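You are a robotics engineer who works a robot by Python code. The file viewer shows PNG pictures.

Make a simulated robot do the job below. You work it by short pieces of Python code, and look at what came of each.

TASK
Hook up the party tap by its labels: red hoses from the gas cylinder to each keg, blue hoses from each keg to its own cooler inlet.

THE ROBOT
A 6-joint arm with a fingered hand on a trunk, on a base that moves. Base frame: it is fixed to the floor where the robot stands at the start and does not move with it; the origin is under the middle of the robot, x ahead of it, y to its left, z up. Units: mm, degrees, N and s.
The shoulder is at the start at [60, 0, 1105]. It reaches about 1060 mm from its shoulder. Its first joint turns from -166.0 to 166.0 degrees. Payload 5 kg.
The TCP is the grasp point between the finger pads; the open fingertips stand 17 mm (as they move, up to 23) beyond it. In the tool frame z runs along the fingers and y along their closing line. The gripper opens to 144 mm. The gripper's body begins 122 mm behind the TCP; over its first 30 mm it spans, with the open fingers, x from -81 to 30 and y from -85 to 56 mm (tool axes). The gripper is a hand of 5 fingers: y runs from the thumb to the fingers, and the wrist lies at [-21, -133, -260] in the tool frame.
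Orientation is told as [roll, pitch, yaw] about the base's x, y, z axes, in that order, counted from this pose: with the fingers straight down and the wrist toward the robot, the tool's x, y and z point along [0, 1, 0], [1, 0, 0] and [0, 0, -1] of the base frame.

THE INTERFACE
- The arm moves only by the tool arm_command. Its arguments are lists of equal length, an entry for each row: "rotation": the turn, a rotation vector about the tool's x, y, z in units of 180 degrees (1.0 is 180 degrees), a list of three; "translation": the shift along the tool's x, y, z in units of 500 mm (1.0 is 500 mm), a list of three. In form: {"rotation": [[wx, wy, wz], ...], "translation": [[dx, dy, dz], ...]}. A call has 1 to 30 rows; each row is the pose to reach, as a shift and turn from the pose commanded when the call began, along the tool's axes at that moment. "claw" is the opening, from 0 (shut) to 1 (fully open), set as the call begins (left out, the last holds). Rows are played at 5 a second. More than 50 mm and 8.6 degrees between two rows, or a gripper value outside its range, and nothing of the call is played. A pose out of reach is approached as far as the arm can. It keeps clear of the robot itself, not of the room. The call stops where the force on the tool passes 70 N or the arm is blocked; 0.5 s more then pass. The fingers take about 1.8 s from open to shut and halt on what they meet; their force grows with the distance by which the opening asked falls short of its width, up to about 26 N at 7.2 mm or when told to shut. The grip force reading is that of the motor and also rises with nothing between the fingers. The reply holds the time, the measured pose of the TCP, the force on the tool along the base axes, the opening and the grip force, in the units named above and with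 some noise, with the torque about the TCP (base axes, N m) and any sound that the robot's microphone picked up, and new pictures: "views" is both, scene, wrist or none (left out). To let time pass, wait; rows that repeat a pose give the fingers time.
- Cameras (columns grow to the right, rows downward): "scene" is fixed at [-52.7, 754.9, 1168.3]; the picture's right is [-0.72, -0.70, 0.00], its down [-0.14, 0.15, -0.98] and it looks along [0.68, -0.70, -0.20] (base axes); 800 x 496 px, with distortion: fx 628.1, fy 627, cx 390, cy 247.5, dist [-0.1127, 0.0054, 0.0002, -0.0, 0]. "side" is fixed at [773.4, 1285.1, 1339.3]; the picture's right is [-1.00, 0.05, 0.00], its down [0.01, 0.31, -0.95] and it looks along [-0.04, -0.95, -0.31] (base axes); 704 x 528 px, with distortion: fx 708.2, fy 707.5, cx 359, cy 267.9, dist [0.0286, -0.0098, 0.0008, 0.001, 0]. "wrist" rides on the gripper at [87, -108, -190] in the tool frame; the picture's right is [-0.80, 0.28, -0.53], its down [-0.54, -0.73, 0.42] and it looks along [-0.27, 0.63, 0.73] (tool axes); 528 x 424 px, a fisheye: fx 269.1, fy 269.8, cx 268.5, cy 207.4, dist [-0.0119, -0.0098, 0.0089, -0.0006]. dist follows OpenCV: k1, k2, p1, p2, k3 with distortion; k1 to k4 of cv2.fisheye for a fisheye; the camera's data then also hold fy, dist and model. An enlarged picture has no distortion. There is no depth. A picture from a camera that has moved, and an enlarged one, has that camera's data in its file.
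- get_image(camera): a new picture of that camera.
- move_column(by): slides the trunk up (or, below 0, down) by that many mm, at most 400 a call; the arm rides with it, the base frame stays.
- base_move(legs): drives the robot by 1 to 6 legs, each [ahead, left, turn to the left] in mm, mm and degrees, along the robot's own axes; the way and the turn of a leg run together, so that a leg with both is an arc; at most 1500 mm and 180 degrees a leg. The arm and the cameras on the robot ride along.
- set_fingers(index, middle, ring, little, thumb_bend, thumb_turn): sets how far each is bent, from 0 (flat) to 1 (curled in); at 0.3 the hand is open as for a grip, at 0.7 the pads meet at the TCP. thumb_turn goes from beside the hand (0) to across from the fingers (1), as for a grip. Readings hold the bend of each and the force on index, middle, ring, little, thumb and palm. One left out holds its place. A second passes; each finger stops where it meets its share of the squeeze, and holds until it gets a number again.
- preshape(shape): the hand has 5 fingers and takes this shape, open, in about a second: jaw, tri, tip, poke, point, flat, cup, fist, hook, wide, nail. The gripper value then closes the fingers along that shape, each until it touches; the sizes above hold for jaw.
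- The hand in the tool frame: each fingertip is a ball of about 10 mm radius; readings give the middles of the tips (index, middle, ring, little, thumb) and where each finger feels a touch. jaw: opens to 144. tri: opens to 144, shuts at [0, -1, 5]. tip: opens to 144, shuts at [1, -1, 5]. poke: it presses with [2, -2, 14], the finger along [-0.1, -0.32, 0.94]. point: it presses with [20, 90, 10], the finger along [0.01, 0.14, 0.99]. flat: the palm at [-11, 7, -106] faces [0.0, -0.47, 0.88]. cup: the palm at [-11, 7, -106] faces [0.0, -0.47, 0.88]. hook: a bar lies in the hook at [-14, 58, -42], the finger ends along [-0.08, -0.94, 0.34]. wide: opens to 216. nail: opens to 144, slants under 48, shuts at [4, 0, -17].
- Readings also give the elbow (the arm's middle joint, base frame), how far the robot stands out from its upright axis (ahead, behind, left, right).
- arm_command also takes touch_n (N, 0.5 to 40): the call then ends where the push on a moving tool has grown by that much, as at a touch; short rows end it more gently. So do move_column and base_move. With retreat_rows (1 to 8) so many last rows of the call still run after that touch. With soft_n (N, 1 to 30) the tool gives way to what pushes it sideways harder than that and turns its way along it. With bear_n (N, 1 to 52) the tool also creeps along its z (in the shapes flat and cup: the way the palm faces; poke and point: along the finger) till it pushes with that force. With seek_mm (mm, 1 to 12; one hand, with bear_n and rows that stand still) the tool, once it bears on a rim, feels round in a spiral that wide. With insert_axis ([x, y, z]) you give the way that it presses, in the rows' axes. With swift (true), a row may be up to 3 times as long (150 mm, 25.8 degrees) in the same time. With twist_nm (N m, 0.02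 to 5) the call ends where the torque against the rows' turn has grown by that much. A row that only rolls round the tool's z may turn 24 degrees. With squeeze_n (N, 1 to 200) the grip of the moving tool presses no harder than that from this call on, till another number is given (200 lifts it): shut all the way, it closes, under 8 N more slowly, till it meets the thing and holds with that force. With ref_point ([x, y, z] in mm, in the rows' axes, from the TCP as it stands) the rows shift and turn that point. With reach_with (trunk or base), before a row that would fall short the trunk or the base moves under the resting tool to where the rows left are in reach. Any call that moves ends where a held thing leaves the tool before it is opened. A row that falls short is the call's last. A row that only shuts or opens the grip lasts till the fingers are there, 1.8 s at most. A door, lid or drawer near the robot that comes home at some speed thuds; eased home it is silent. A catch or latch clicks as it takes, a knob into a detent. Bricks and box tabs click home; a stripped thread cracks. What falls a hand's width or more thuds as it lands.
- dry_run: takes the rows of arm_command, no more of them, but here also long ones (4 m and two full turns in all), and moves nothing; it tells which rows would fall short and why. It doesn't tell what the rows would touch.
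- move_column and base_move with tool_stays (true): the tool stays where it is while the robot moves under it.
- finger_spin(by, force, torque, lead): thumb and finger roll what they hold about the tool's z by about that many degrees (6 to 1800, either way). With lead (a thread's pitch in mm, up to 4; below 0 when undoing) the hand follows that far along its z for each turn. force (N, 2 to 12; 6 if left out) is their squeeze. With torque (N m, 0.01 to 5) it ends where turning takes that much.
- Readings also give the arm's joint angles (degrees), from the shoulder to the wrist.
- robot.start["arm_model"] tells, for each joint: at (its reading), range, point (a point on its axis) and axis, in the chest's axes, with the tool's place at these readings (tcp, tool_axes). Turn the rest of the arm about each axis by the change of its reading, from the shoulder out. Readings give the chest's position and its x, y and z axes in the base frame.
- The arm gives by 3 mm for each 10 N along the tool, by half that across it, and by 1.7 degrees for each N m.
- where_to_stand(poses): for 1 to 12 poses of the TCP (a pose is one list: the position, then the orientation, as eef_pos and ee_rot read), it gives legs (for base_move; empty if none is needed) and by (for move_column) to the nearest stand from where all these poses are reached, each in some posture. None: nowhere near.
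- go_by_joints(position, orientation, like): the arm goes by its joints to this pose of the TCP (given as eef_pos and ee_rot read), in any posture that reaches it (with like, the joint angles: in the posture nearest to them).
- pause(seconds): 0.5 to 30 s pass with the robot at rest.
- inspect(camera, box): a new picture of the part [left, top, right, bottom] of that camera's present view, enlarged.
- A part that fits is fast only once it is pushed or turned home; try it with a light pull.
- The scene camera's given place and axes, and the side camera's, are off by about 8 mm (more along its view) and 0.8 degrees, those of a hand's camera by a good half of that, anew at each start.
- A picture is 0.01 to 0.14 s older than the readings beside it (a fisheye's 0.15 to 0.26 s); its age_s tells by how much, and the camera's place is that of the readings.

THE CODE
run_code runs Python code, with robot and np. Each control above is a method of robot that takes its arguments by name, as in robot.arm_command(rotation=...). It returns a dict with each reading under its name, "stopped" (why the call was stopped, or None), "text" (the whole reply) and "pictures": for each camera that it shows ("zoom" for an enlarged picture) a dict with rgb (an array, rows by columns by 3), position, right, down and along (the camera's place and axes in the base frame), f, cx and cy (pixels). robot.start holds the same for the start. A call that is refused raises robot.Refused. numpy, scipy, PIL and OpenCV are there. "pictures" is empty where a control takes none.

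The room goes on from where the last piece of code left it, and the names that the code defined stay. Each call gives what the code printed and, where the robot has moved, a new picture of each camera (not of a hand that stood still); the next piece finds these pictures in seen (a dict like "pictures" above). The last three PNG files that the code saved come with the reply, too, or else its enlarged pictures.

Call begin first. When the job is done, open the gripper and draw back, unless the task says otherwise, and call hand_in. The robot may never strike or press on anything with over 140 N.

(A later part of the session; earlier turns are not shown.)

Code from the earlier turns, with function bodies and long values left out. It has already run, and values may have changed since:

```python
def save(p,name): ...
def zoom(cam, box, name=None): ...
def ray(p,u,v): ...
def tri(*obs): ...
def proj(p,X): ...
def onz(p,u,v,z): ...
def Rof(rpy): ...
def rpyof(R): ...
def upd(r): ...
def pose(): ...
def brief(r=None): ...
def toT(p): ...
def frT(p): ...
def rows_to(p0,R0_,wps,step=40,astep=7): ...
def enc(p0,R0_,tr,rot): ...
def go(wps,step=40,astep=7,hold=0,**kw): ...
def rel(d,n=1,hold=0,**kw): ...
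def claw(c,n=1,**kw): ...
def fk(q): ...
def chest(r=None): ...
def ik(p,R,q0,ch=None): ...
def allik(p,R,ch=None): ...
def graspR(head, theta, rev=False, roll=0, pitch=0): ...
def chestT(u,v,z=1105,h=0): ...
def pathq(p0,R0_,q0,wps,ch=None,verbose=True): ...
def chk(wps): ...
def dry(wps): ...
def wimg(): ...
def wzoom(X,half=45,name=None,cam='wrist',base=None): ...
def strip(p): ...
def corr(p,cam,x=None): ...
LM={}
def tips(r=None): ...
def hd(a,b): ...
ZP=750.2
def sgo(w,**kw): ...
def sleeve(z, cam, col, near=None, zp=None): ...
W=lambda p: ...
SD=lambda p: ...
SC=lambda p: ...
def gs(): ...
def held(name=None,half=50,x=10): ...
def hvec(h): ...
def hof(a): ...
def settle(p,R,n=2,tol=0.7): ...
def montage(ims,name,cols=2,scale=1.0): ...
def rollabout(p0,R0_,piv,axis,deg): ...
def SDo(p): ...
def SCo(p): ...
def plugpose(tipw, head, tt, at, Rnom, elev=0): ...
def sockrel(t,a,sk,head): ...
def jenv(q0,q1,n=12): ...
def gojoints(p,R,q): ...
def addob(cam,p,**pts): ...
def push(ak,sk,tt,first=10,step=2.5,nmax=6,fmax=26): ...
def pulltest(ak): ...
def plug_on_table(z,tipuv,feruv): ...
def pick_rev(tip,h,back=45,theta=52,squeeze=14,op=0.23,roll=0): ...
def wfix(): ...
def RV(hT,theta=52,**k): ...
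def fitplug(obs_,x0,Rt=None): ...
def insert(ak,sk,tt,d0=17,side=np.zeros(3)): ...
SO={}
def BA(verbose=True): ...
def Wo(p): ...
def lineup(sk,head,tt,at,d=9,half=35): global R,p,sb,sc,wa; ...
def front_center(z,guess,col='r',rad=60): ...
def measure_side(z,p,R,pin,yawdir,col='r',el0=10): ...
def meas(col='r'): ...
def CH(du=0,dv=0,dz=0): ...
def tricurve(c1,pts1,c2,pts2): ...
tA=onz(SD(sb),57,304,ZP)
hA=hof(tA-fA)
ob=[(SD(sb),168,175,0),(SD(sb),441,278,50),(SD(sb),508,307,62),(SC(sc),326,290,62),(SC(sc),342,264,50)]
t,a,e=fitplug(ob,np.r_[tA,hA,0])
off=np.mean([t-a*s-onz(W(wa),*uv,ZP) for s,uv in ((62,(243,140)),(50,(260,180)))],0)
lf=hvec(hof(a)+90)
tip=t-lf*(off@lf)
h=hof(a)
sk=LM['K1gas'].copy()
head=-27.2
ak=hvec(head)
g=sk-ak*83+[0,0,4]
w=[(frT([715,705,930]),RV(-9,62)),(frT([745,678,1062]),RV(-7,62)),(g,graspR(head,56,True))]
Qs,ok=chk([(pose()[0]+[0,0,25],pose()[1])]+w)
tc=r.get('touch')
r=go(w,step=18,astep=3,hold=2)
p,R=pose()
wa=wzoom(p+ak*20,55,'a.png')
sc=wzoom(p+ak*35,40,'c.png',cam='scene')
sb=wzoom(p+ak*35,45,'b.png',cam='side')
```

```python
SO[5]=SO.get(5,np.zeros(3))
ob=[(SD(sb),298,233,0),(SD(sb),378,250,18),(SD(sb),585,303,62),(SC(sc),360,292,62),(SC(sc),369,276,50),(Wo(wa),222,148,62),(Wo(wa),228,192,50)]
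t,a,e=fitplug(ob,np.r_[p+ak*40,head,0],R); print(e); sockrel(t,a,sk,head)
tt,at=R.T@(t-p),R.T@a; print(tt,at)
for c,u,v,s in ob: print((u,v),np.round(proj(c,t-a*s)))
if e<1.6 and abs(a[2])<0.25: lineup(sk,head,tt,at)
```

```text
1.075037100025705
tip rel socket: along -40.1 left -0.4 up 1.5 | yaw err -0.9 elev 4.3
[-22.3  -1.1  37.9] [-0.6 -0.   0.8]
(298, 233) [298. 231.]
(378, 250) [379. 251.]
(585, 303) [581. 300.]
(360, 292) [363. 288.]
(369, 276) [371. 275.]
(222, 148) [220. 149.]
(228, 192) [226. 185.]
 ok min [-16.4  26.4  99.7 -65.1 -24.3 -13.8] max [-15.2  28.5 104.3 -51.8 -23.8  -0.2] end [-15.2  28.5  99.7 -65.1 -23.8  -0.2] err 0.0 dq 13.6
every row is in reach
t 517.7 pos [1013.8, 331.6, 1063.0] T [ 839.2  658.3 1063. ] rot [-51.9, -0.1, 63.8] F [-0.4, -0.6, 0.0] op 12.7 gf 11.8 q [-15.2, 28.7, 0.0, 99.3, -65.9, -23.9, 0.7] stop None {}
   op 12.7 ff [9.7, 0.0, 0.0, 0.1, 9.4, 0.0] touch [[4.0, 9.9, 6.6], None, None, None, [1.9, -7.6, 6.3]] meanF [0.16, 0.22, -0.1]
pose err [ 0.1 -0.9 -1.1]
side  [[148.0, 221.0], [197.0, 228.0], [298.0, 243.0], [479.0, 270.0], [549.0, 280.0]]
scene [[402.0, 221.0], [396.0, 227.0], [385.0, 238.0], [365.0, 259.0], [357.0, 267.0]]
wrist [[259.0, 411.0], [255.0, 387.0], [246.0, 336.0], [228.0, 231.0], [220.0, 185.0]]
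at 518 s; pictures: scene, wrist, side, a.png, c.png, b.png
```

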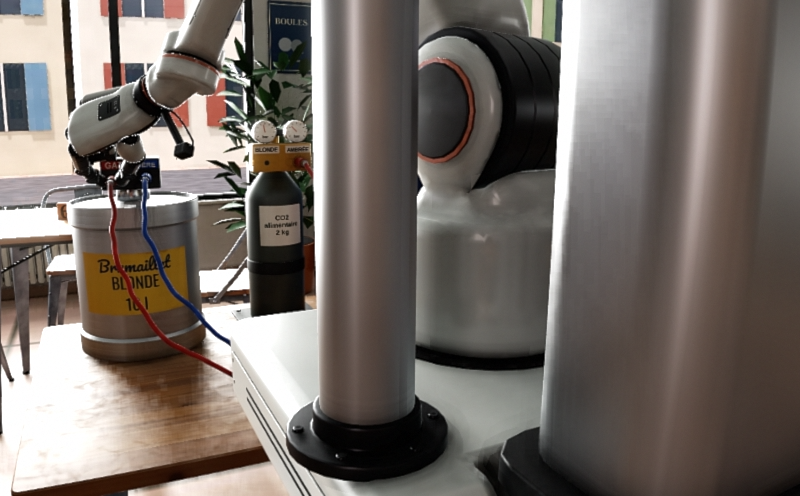

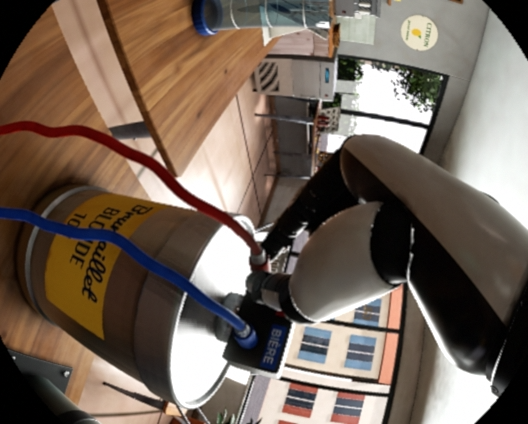

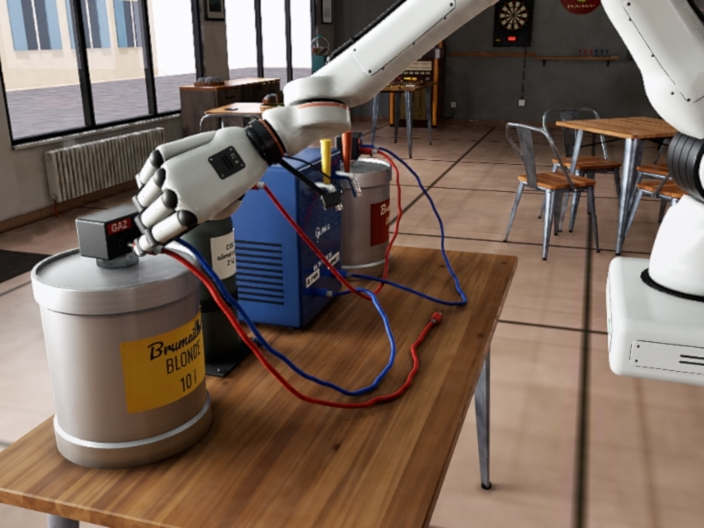

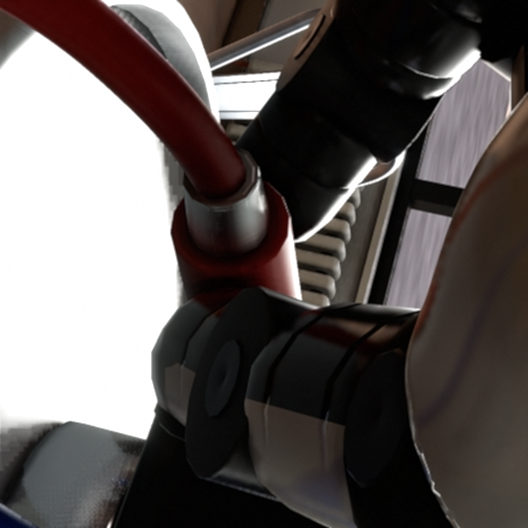

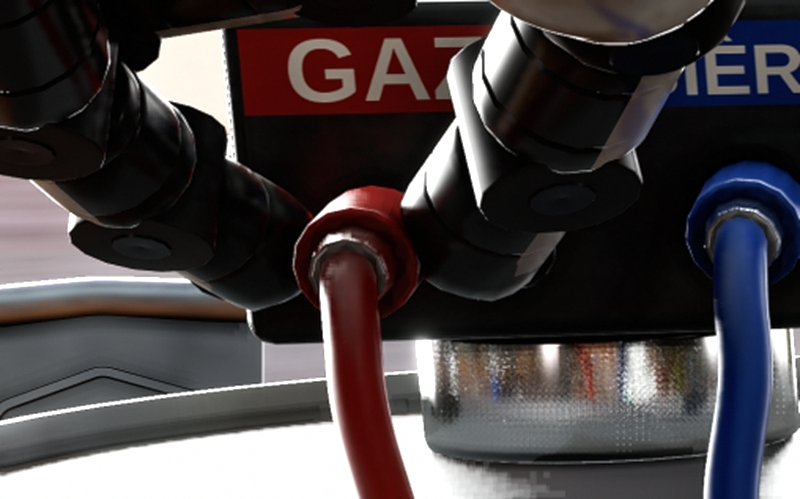

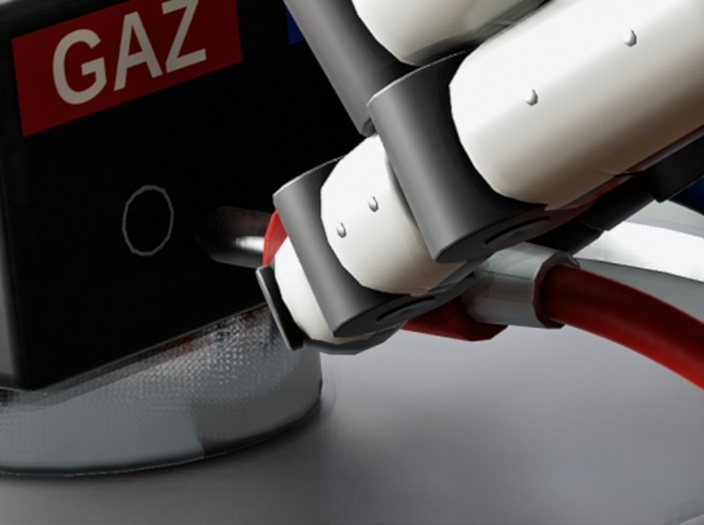

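```python
corr_=-hvec(head+90)*1.0+np.array([0,0,0.8])
r=rel(corr_+ak*2,n=1)
al=insert(ak,sk,tt,d0=16)
if al>5: r=push(ak,sk,tt,first=9)
p,R=pose(); sb=wzoom(sk-ak*20,35,'b.png',cam='side'); sc=wzoom(sk-ak*20,35,'c.png',cam='scene')
```

```text
t 521.2 pos [1028.7, 325.0, 1062.5] T [ 855.5  657.2 1062.5] rot [-51.8, -0.1, 63.9] F [-3.1, 0.7, 0.2] op 12.7 gf 13.3 q [-14.7, 30.7, 0.0, 96.0, -70.0, -24.0, 4.6] stop None {}
   op 12.7 ff [8.5, 0.0, 0.1, 0.0, 9.0, 0.1] touch [[3.2, 8.5, 6.7], None, None, None, [3.3, -7.9, 6.1]] meanF None
tip along 7.9
along 14.2 F 6.4 [-5.8, 2.7, 0.9] None [22.1, 0.1, 0.1, 0.0, 23.5, 0.0] None
along 14.6 F 10.6 [-9.9, 3.9, 1.3] None [22.0, 0.0, 0.0, 0.0, 25.6, 0.0] None
along 18.0 F 12.2 [-11.8, 3.8, 3.9] None [23.9, 0.1, 0.1, 0.1, 25.3, 0.0] None
along 18.5 F 15.5 [-14.9, 4.9, 5.0] None [23.7, 0.0, 0.0, 0.0, 26.9, 0.0] None
along 19.7 F 16.7 [-16.0, 5.3, 5.5] None [23.0, 0.0, 0.1, 0.0, 27.6, 0.1] None
along 20.4 F 20.2 [-19.8, 5.6, 6.8] None [23.1, 0.0, 0.0, 0.0, 27.9, 0.0] None
along 24.3 F 18.5 [-17.9, 5.6, 5.6] snap [22.8, 0.0, 0.1, 0.0, 26.8, 0.0] None
at 528 s; pictures: scene, wrist, side, b.png, c.png
```

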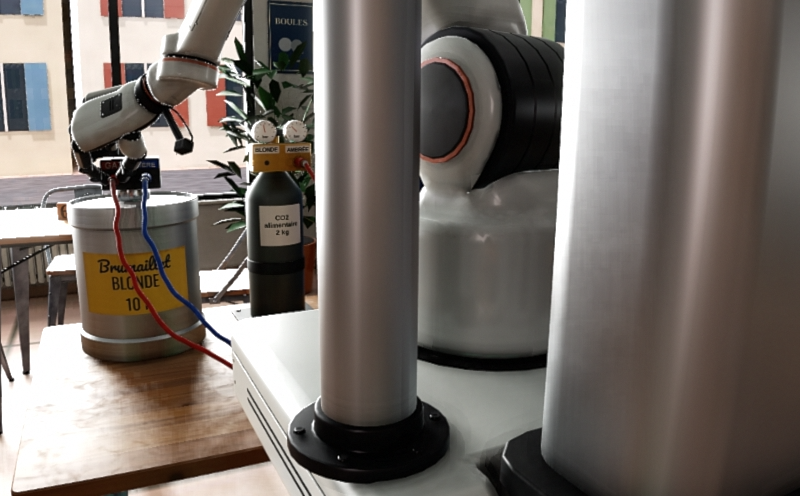

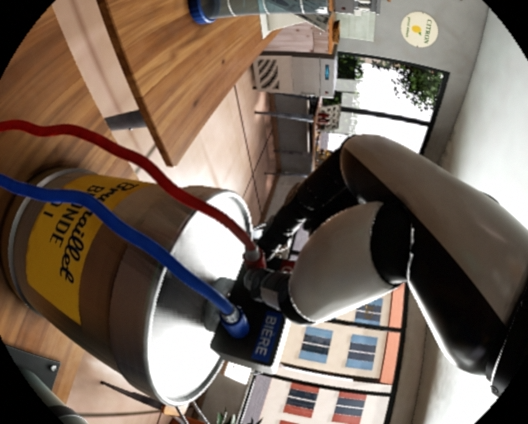

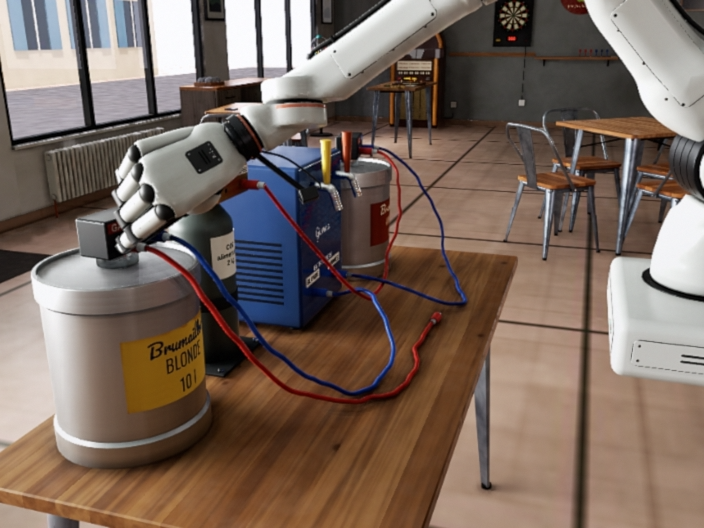

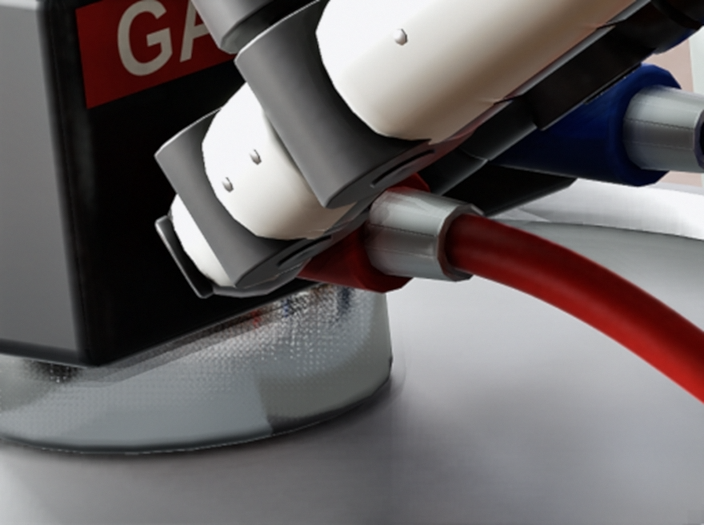

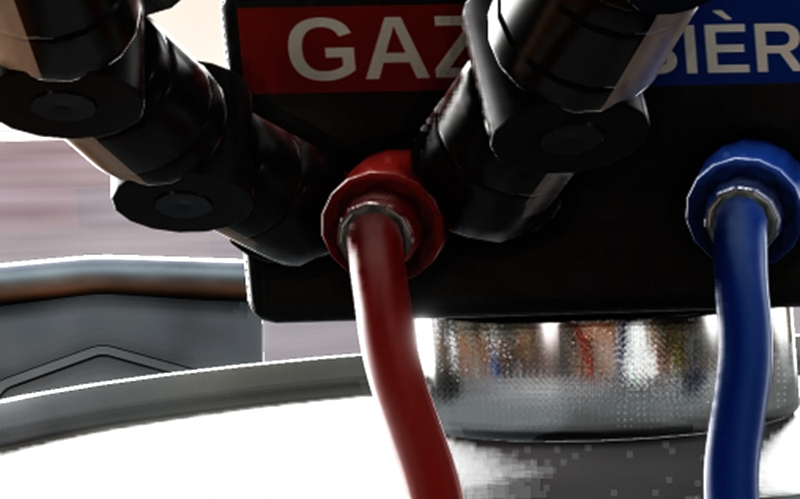

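```python
r=pulltest(ak)
r=claw(0.22,n=4); gs()
p,R=pose()
w=[(p+[0,0,35]-ak*12,R),(p+[0,0,60]-ak*130,R)]
r=sgo(w,step=20,hold=1)
sb=wzoom(sk-ak*20,40,'b.png',cam='side'); sB=zoom('side',[380,285,480,360],'c.png')
```

```text
pull -14.6 [ 871.6  655.3 1065.4] None
  pull -8.4 [ 873.   655.4 1065.3] None
  pull -2.9 [ 872.5  655.2 1065.1] None
  pull 1.8 [ 870.   655.1 1065.1] None
  pull -0.2 [ 869.5  656.5 1069.5] None
  pull 0.9 [ 869.3  656.6 1069.5] None
  pull 2.1 [ 868.   657.3 1069.1] None
   op 30.2 ff [0.0, 0.1, 0.1, 0.0, 0.0, 0.1] touch None meanF [0.3, 0.13, 0.67]
 ok min [-20.2   9.9  94.6 -80.  -23.9   1.2] max [-14.5  29.3 115.5 -65.9 -19.   15. ] end [-20.2   9.9 115.5 -65.9 -19.    1.2] err 0.0 dq 4.3
every row is in reach
t 538.6 pos [922.1, 381.5, 1123.7] T [ 736.   673.9 1123.7] rot [-52.0, 0.0, 63.9] F [0.1, 0.6, -0.3] op 30.2 gf 0.0 q [-20.4, 10.6, 0.0, 115.5, -65.8, -18.6, 0.9] stop None {}
at 539 s; pictures: scene, wrist, side, b.png, c.png
```

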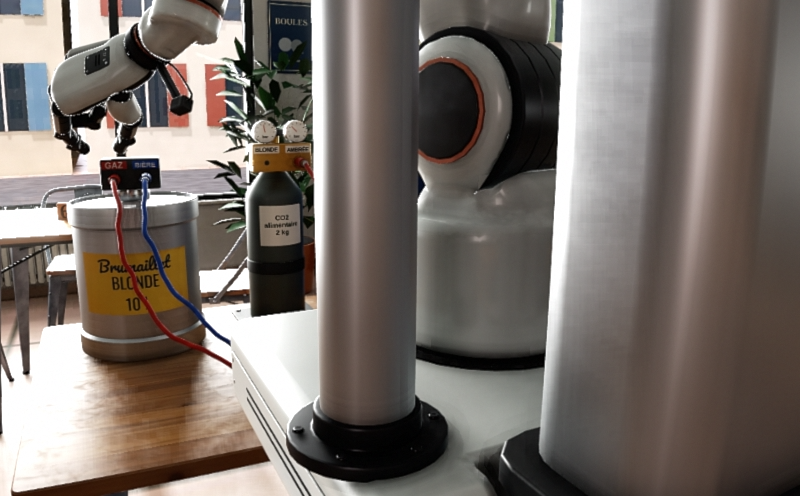

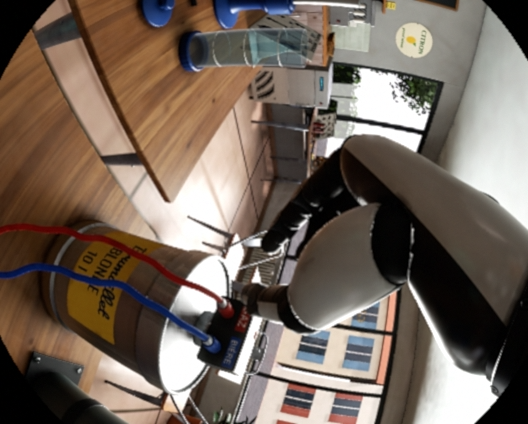

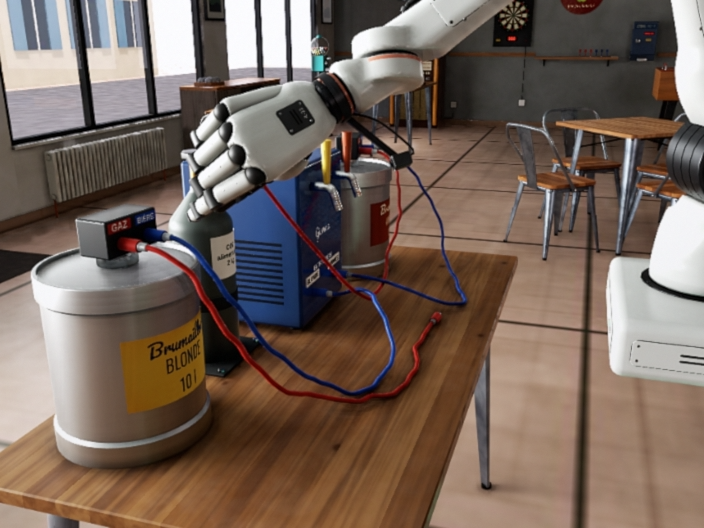

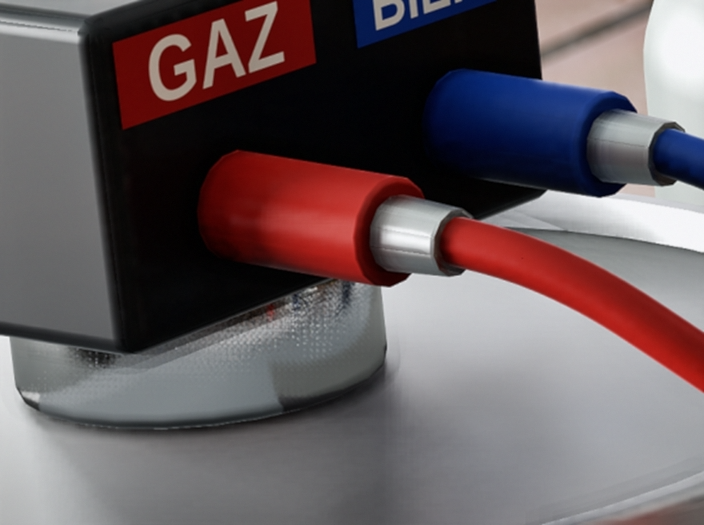

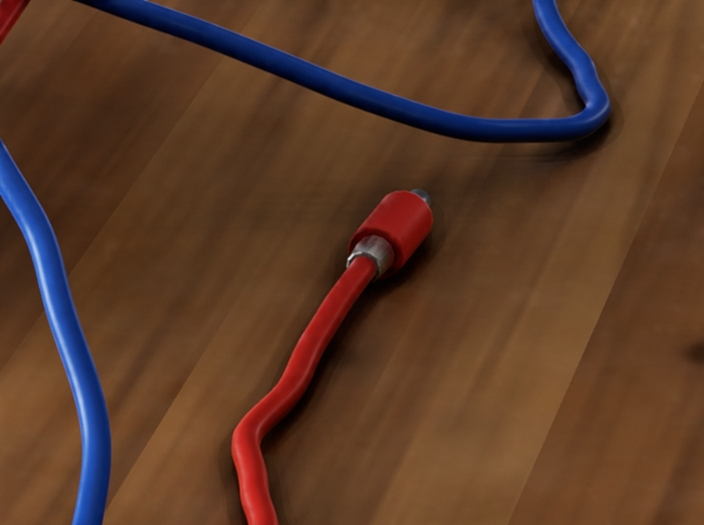

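```python
Rk=graspR(head,52,True); g=sk-ak*27+[0,0,4]
r=sgo([(g+[0,0,40]-ak*12,Rk),(g,Rk)],step=20,astep=4,hold=3,claw=0.22); settle(g,Rk,n=1,tol=1.0); gs()
r=claw(0.0,n=7,squeeze_n=200); gs()
for i in range(6):
    r=rel(-ak*1.5,n=1,hold=2); F=np.array(r['mean force'])@ak
    print('pull %.1f'%F,np.round(toT(r['eef_pos']),1),r.get('heard'),r['finger forces'])
    if F>4.5: break
r=claw(0.22,n=4); gs()
p,R=pose()
r=sgo([(p+[0,0,35]-ak*12,R),(p+[0,0,60]-ak*130,R)],step=20,hold=1)
sb=wzoom(sk-ak*20,40,'b.png',cam='side')
```

```text
ok min [-19.3  13.2  94.6 -79.3 -22.9   2. ] max [-14.7  31.9 112.8 -67.  -19.4  14.2] end [-14.7  31.9  94.6 -69.2 -22.9   3.9] err 0.0 dq 3.7
every row is in reach
t 541.1 pos [1037.3, 320.7, 1060.1] T [ 865.1  656.1 1060.1] rot [-51.9, 0.0, 62.6] F [0.2, -0.8, -0.1] op 30.2 gf 0.2 q [-14.8, 32.0, 0.0, 94.3, -70.2, -22.7, 4.9] stop None {}
   op 30.2 ff [0.0, 0.0, 0.0, 0.0, 0.0, 0.0] touch None meanF [-0.29, -0.28, 0.11]
   op 10.1 ff [24.3, 0.0, 0.1, 0.0, 22.6, 0.0] touch [[0.6, 9.2, 4.6], None, None, None, [1.1, -8.5, 5.4]] meanF [1.14, 0.64, 0.01]
pull 3.6 [ 864.7  654.7 1060.1] None [24.0, 0.0, 0.1, 0.0, 22.4, 0.1]
pull 7.1 [ 864.4  654.5 1060.1] None [24.2, 0.1, 0.0, 0.1, 21.5, 0.0]
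   op 33.2 ff [0.0, 0.0, 0.1, 0.0, 0.0, 0.0] touch None meanF [-0.24, 0.15, 0.42]
 ok min [-20.6  10.3  95.3 -78.3 -22.3  -2.5] max [-14.8  29.6 116.2 -62.1 -17.6  13.2] end [-20.6  10.3 116.2 -62.1 -17.6  -2.5] err 0.0 dq 4.5
every row is in reach
t 551.3 pos [917.5, 380.6, 1119.3] T [ 732.   671.5 1119.3] rot [-52.0, -0.1, 62.8] F [-1.0, 0.1, -0.1] op 33.2 gf 0.0 q [-20.8, 10.0, 0.0, 116.8, -60.9, -17.6, -3.8] stop None {}
at 551 s; pictures: scene, wrist, side, b.png
```

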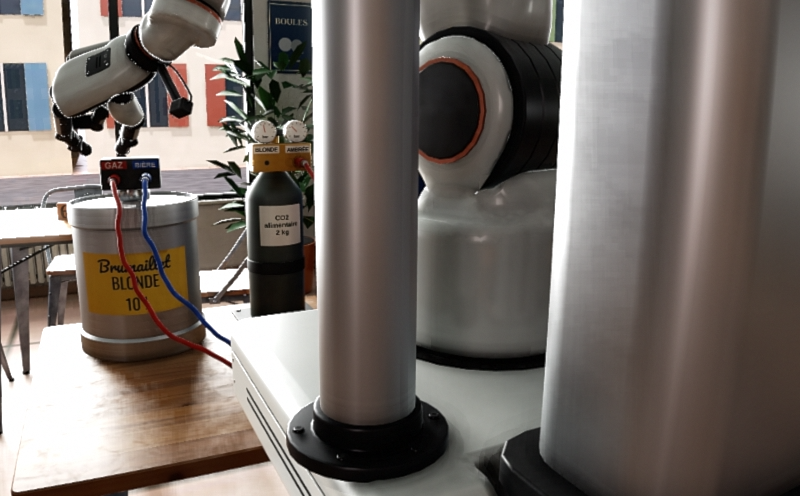

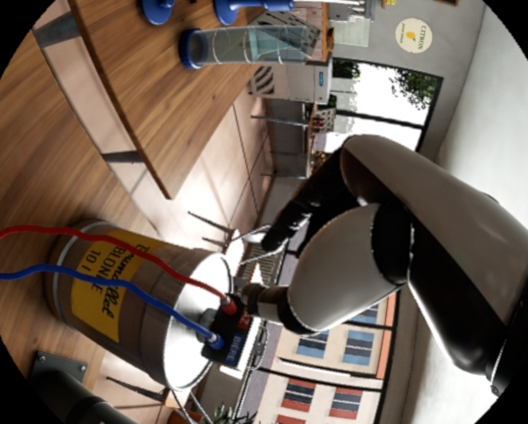

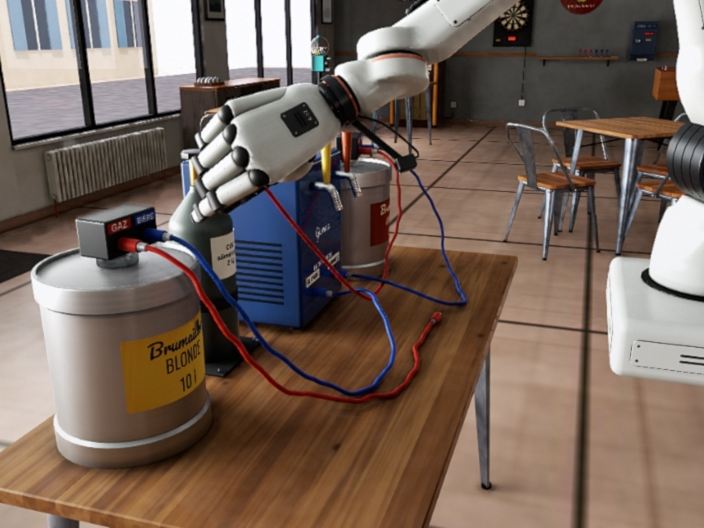

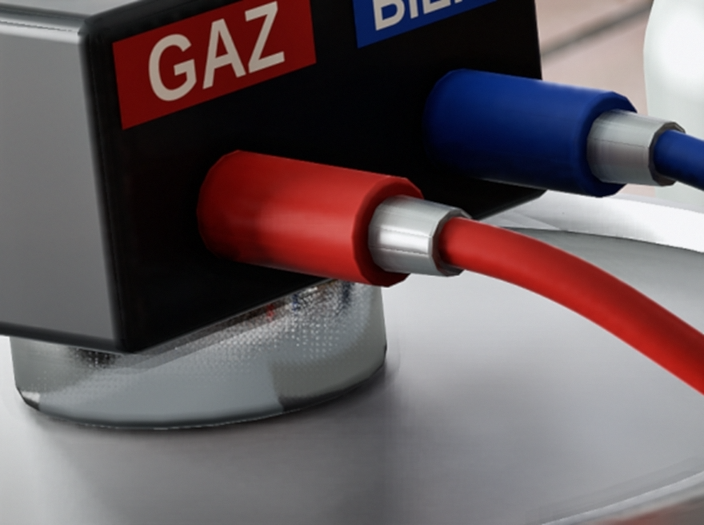

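```python
tB=onz(SD(sB),421,197,ZP); fB=onz(SD(sB),364,266,ZP); hB=hof(tB-fB); print(toT(tB),toT(fB),hB+20)
w=[(frT([680,450,1090]),RV(-5)),(frT([630,220,980]),RV(-30)),(frT([570,90,900]),RV(-80)),(frT([553,70,845]),RV(-94,54))]
r=sgo(w,step=35,astep=6,hold=2,claw=0.22)
X=(tB+fB)/2; wa=wzoom(X,45,'a.png'); sb=wzoom(X,35,'b.png',cam='side')
```

```text
[549.2  30.  750.2] [555.   90.2 750.2] -95.50912365492171
 ok min [-18.6   2.9 118.9 -74.2 -64.4 -54.1] max [ 34.4  40.2 141.5  50.1 -20.2   3.9] end [ 20.7  40.2 131.6  50.1 -64.4 -53.8] err 0.0 dq 5.2
every row is in reach
t 557.7 pos [543.7, -124.7, 845.6] T [553.6  68.8 845.6] rot [-54.1, 0.0, -24.1] F [0.6, 0.1, 0.8] op 33.2 gf 0.1 q [20.5, 40.1, 0.0, 131.5, 50.4, -64.4, -54.0] stop None {}
at 558 s; pictures: scene, wrist, side, a.png, b.png
```

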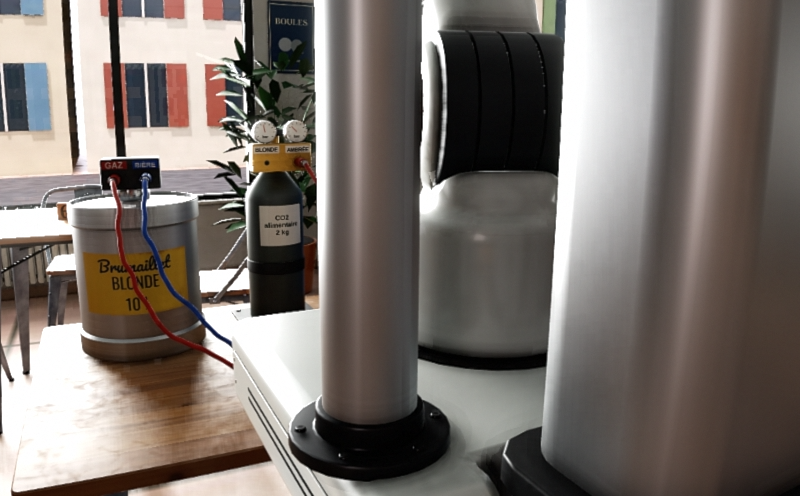

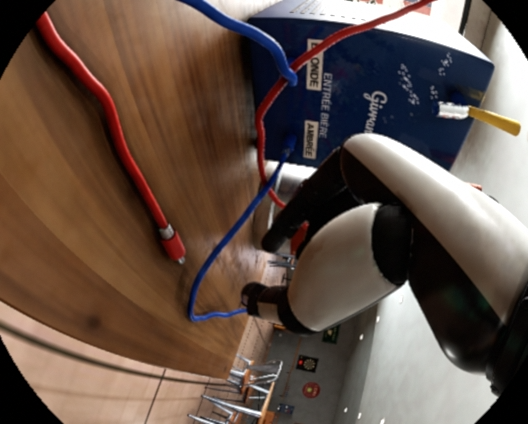

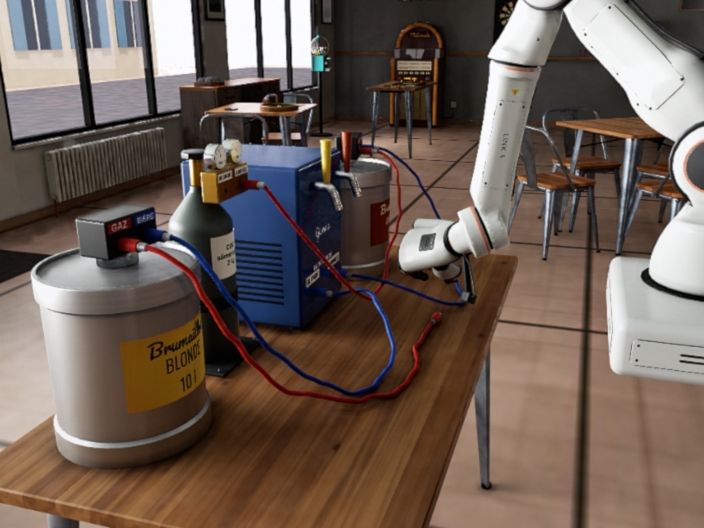

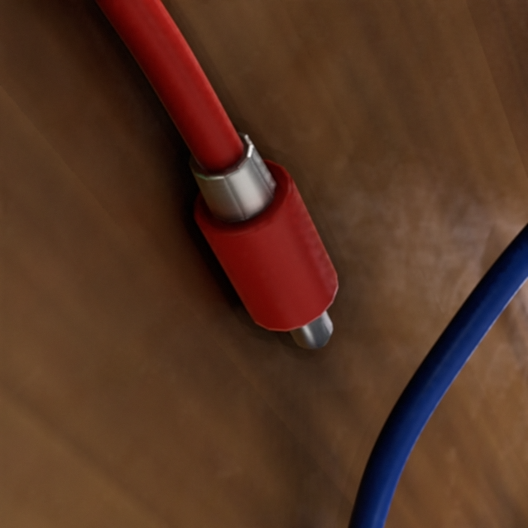

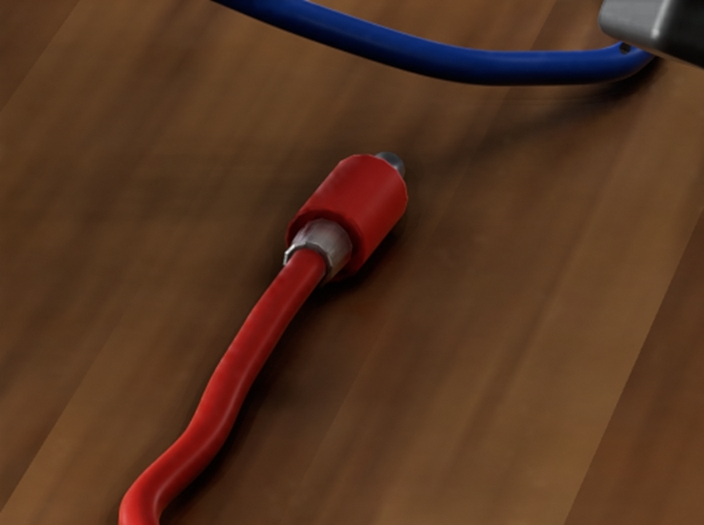

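```python
for s,uv in ((62,(219,151)),(50,(243,195)),(18,(294,289)),(1,(318,333))): print(s,toT(onz(W(wa),*uv,ZP)))
print('side',toT(onz(SD(sb),309,266,ZP)),toT(onz(SD(sb),323,246,ZP)),toT(onz(SD(sb),391,165,ZP)))
f_=onz(W(wa),219,151,ZP); b_=onz(W(wa),243,195,ZP); s_=onz(W(wa),294,289,ZP); h=hof(s_-(f_+b_)/2); a=hvec(h)
tip=(f_+a*62+b_+a*50+s_+a*18)/3; print(toT(tip),h+20)
r=pick_rev(tip,h,back=43,theta=56,op=0.21)
p,R=pose(); wa=wzoom(p,45,'a.png'); sb=wzoom(p,45,'b.png',cam='side')
```

```text
62 [555.   92.4 750.2]
50 [554.   79.6 750.2]
18 [551.5  48.4 750.2]
1 [550.1  31.6 750.2]
side [554.6  91.9 750.2] [554.   80.3 750.2] [549.   30.8 750.2]
[550.   30.3 750.2] -94.60091204656106
 ok min [ 18.9  43.5 124.3  51.5 -74.3 -52.5] max [ 20.1  55.1 130.1  54.1 -67.  -47.4] end [ 18.9  55.1 124.3  54.1 -74.3 -47.4] err 0.0 dq 3.2
every row is in reach
t 559.4 pos [545.3, -118.2, 767.2] T [552.8  75.4 767.2] rot [-55.8, 0.2, -24.5] F [1.2, 0.1, 0.8] op 30.8 gf 0.0 q [18.6, 55.0, 0.0, 124.5, 54.3, -74.0, -47.5] stop None {}
t 562.7 pos [547.5, -122.6, 753.8] T [556.4  72.  753.8] rot [-56.0, -0.2, -24.5] F [1.0, 0.0, 2.6] op 29.8 gf 0.0 q [18.8, 57.6, 0.0, 122.8, 54.2, -75.4, -46.3] stop stopped in row 10: the force on the tool changed by as much as was asked; the commanded pose now lies on the row's line, as far along as the tool got {}
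   op 29.8 ff [0.0, 0.0, 0.1, 0.0, 2.1, 0.1] touch [None, None, None, None, [4.0, -30.7, 17.8]] meanF None
[[580.2  65.9 750.9]
 [530.5  69.4 751.7]]
at 563 s; pictures: scene, wrist, side, a.png, b.png
```

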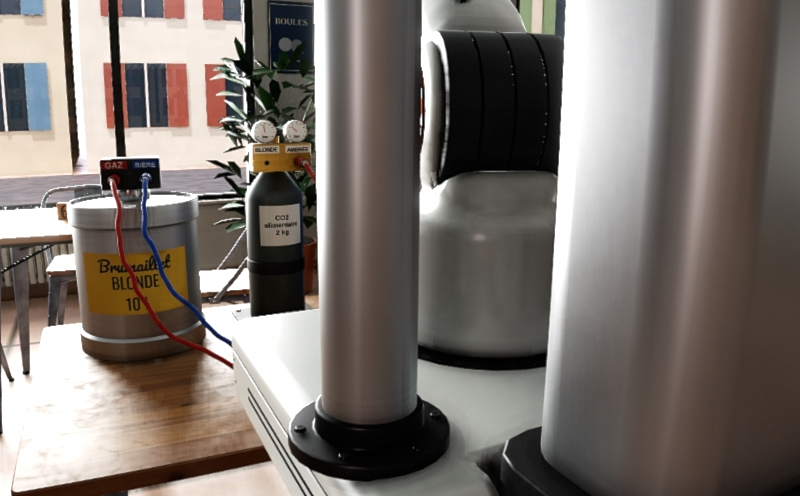

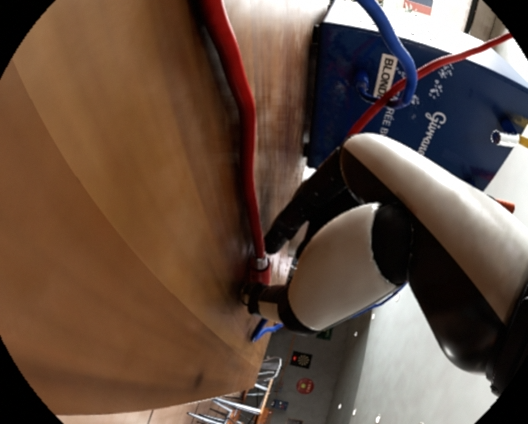

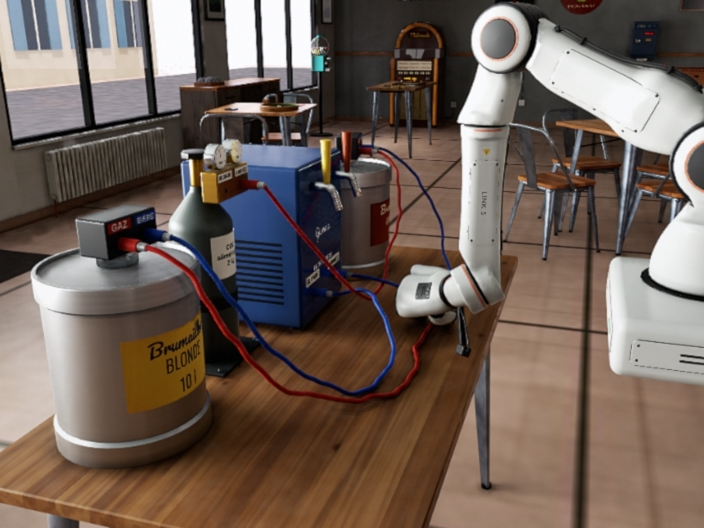

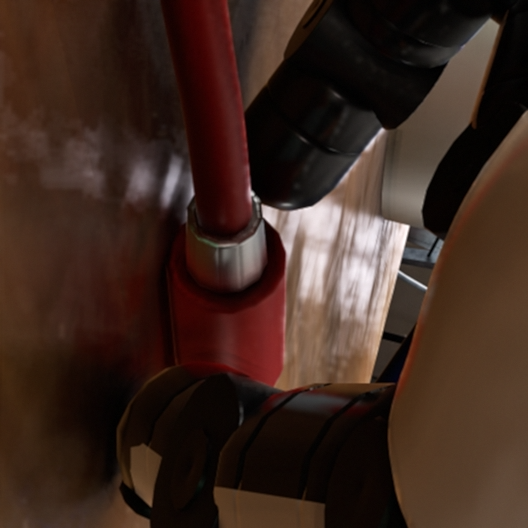

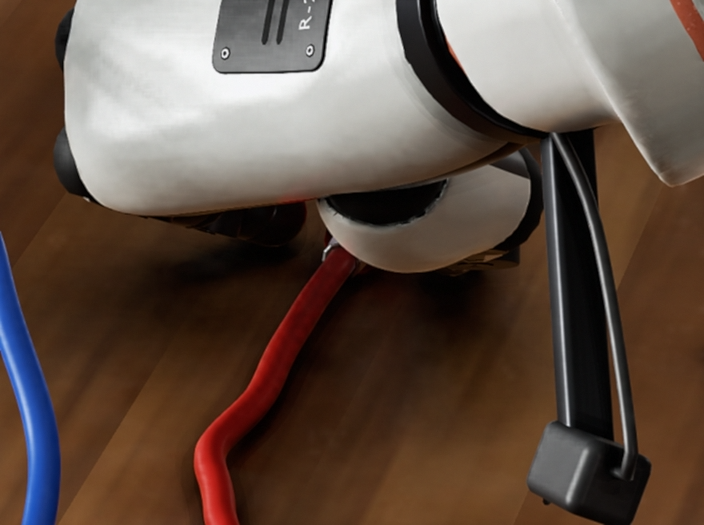

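```python
r=rel(frT([-3,1.5,0])+[0,0,3],n=2,hold=2); brief()
r=rel([0,0,-6],n=6,touch_n=2.5); brief(); gs(); print(toT(tips()[[0,4]]))
r=claw(0.0,n=7,squeeze_n=200); brief(); gs()
r=rel([0,0,25],n=4,hold=1); gs(); print(r['fingertips'][0],r['fingertips'][4])
p,R=pose(); wa=wzoom(p,45,'a.png')
sk=LM['Gbl'].copy(); head=-20.2; ak=hvec(head); g=sk-ak*83+[0,0,5]
w=[(frT([560,95,860]),RV(-82,60)),(frT([600,190,980]),RV(-50,63)),(frT([690,330,1070]),RV(-15,62)),(g,graspR(head,56,True))]
Qs,ok=chk(w); dry(w)
```

```text
t 563.7 pos [543.9, -119.7, 755.3] T [552.   73.5 755.3] rot [-56.0, -0.3, -24.5] F [-0.7, 0.2, -0.7] op 32.5 gf 0.1 q [18.8, 57.2, 0.0, 123.6, 54.2, -75.9, -45.8] stop None {}
t 565.5 pos [543.7, -119.2, 753.5] T [551.7  73.9 753.5] rot [-56.0, -0.2, -24.5] F [-0.1, -0.3, 1.5] op 31.8 gf 0.1 q [18.8, 57.6, 0.0, 123.3, 54.3, -76.0, -45.8] stop stopped in row 6: the force on the tool changed by as much as was asked; the commanded pose now lies on the row's line, as far along as the tool got {}
   op 31.8 ff [0.0, 0.1, 0.1, 0.0, 1.5, 0.0] touch [None, None, None, None, [4.8, -30.8, 17.7]] meanF None
[[575.8  67.1 750.1]
 [525.3  72.1 752. ]]
t 567.8 pos [542.9, -119.4, 754.3] T [551.   73.5 754.3] rot [-56.1, -0.6, -24.4] F [0.0, -1.0, 3.6] op 12.0 gf 26.1 q [18.9, 57.6, 0.0, 123.3, 54.2, -76.3, -45.5] stop None {}
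   op 12.0 ff [27.4, 0.0, 0.0, 0.0, 23.9, 0.0] touch [[0.6, 10.4, 6.3], None, None, None, [-0.3, -7.2, 4.5]] meanF [0.63, -0.32, 3.18]
   op 12.1 ff [10.9, 0.0, 0.0, 0.0, 10.8, 0.0] touch [[1.1, 8.6, 5.5], None, None, None, [0.0, -8.3, 4.3]] meanF None
[1.2, 16.3, 5.7] [0.1, -16.0, 3.6]
 BAD min [ 17.9   8.5 108.8 -77.3 -75.4 -52.3] max [ 26.8  51.  148.2  51.4 -54.5   5.5] end [ 17.9  22.1 108.8 -77.3 -59.7   5.5] err 0.0 dq 4.9
would fall short: row 2, 3 (row 2: joint 3 at its end (1 is at the shoulder); short by 40.0 mm and 8.0 degrees; another posture of the arm reaches the last pose; with reach_with the robot looks for a place from which the rows are in reach)
at 569 s; pictures: scene, wrist, side, a.png
```

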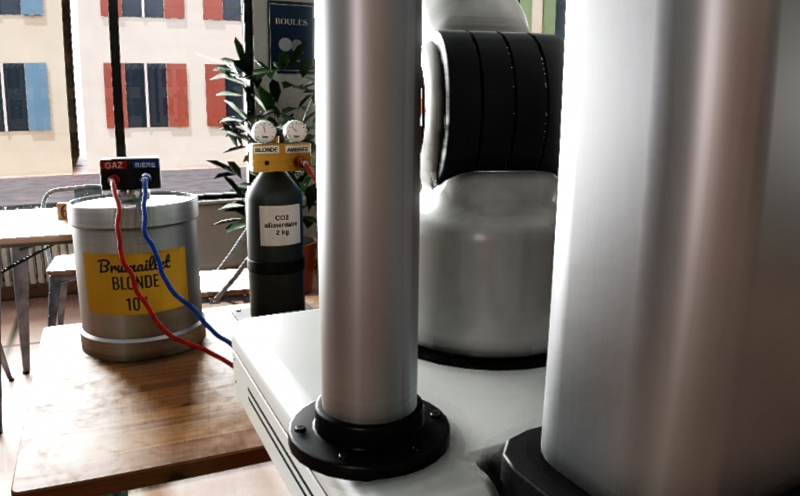

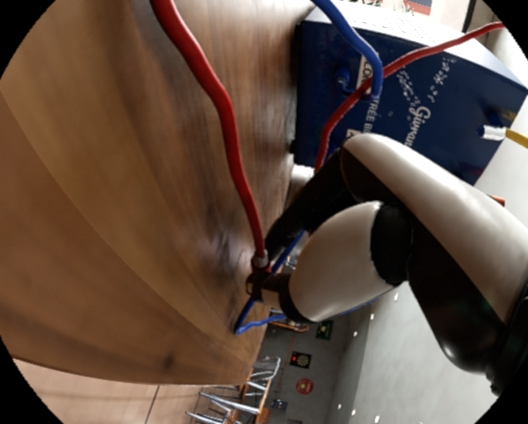

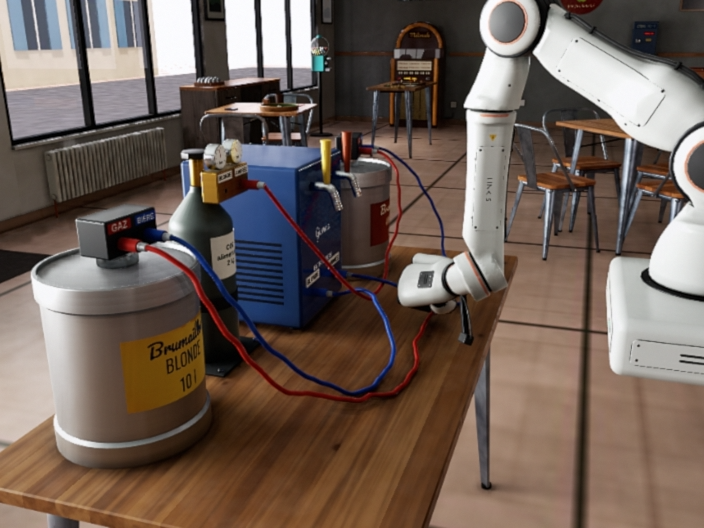

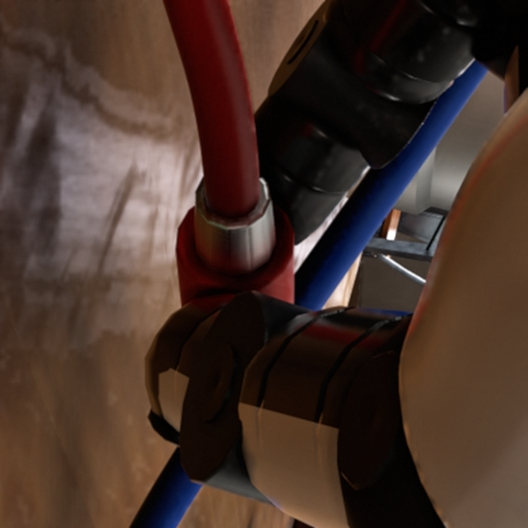

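```python
w=[(frT([580,85,860]),RV(-80,59)),(frT([645,160,950]),RV(-48,61)),(frT([715,300,1060]),RV(-14,61)),(g,graspR(head,56,True))]
r=sgo(w,step=20,astep=4,hold=2); gs()
p,R=pose(); wa=wzoom(p+ak*20,55,'a.png'); sc=wzoom(p+ak*35,40,'c.png',cam='scene'); sb=wzoom(p+ak*35,45,'b.png',cam='side')
for n in ('Gbl',): print(n,proj(SD(sb),LM[n]),proj(SC(sc),LM[n]),proj(Wo(wa),LM[n]))
```

```text
ok min [ 17.9  14.7 108.8 -77.3 -74.  -52.3] max [ 29.6  50.9 138.3  50.4 -55.2   5.5] end [ 17.9  22.1 108.8 -77.3 -59.7   5.5] err 0.0 dq 4.8
every row is in reach
t 576.8 pos [868.9, 88.3, 1081.0] T [ 786.3  380.2 1081. ] rot [-55.7, 0.2, 69.8] F [-1.1, 0.7, 0.2] op 2.6 gf 11.5 q [17.6, 22.0, 0.0, 108.8, -77.7, -59.3, 5.8] stop None {}
   op 2.6 ff [7.4, 0.0, 0.1, 0.1, 5.8, 0.0] touch [[1.6, 10.4, -26.3], None, None, None, [-6.3, -4.5, -28.7]] meanF [-0.15, 0.05, -0.43]
Gbl [148.2 225.4] [329.7 223.7] [246.8 378.4]
at 577 s; pictures: scene, wrist, side, a.png, c.png, b.png
```

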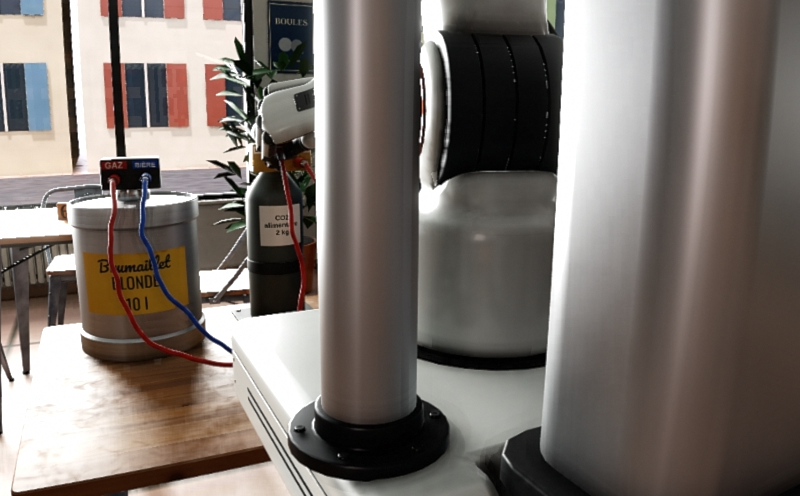

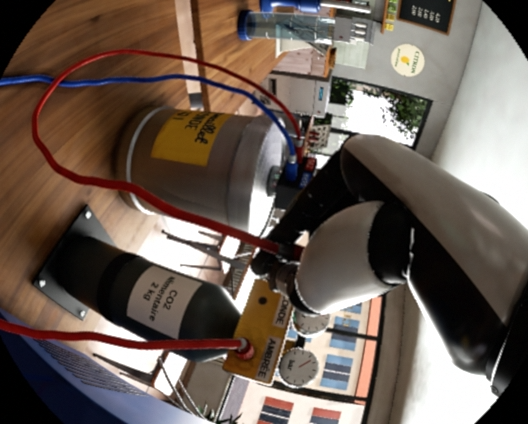

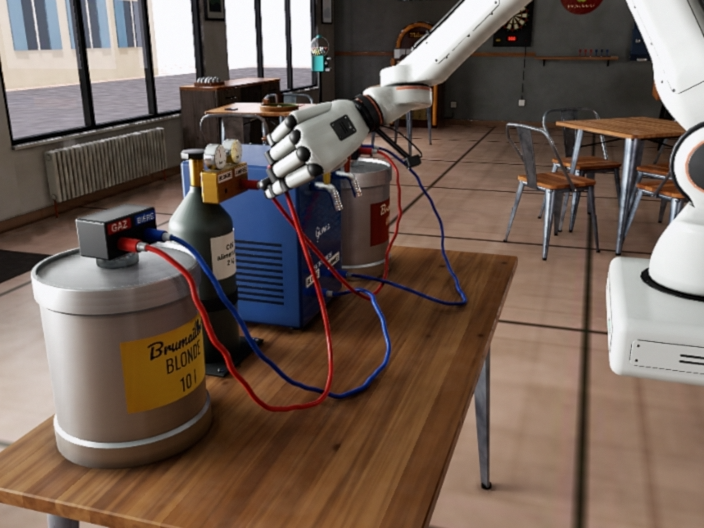

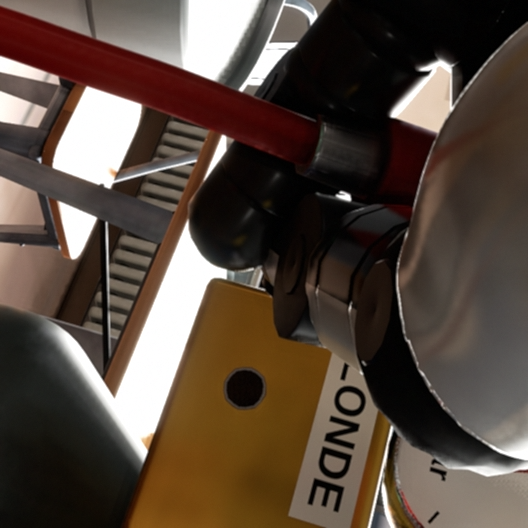

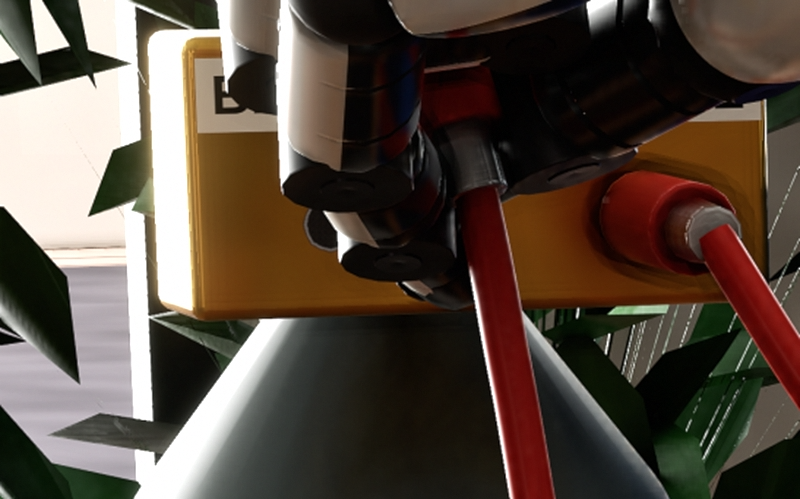

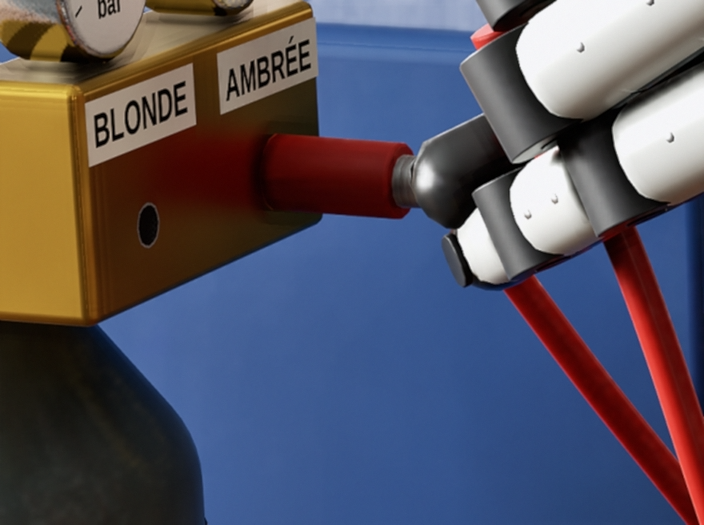

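```python
addob('wrist',wa,Gbl=(245,388))
w=[(frT([700,370,1020]),RV(0,45)),(frT([600,350,900]),RV(0,30)),(frT([645,345,825]),RV(0,25)),(frT([722,340,775]),RV(0,22))]
r=sgo(w,step=20,astep=4,hold=2); gs()
p,R=pose(); wa=wzoom(p,70,'a.png'); sb=wzoom(p,80,'b.png',cam='side')
```

```text
ok min [  18.3   19.1   90.2 -102.7  -60.2    6.9] max [ 25.6  55.2 123.9 -79.1 -55.8  29.4] end [  19.7   55.2   90.2 -102.7  -57.5   29.4] err 0.0 dq 4.4
every row is in reach
t 582.5 pos [795.2, 71.1, 775.3] T [722.9 338.8 775.3] rot [-22.3, 0.2, 70.3] F [1.5, 0.7, -0.7] op 0.1 gf 16.2 q [19.6, 55.0, 0.0, 90.6, -102.5, -57.1, 28.7] stop None {}
   op 0.1 ff [0.2, 0.0, 0.1, 0.0, 0.1, 0.0] touch None meanF [0.95, -0.5, -0.26]
at 583 s; pictures: scene, wrist, side, a.png, b.png
```

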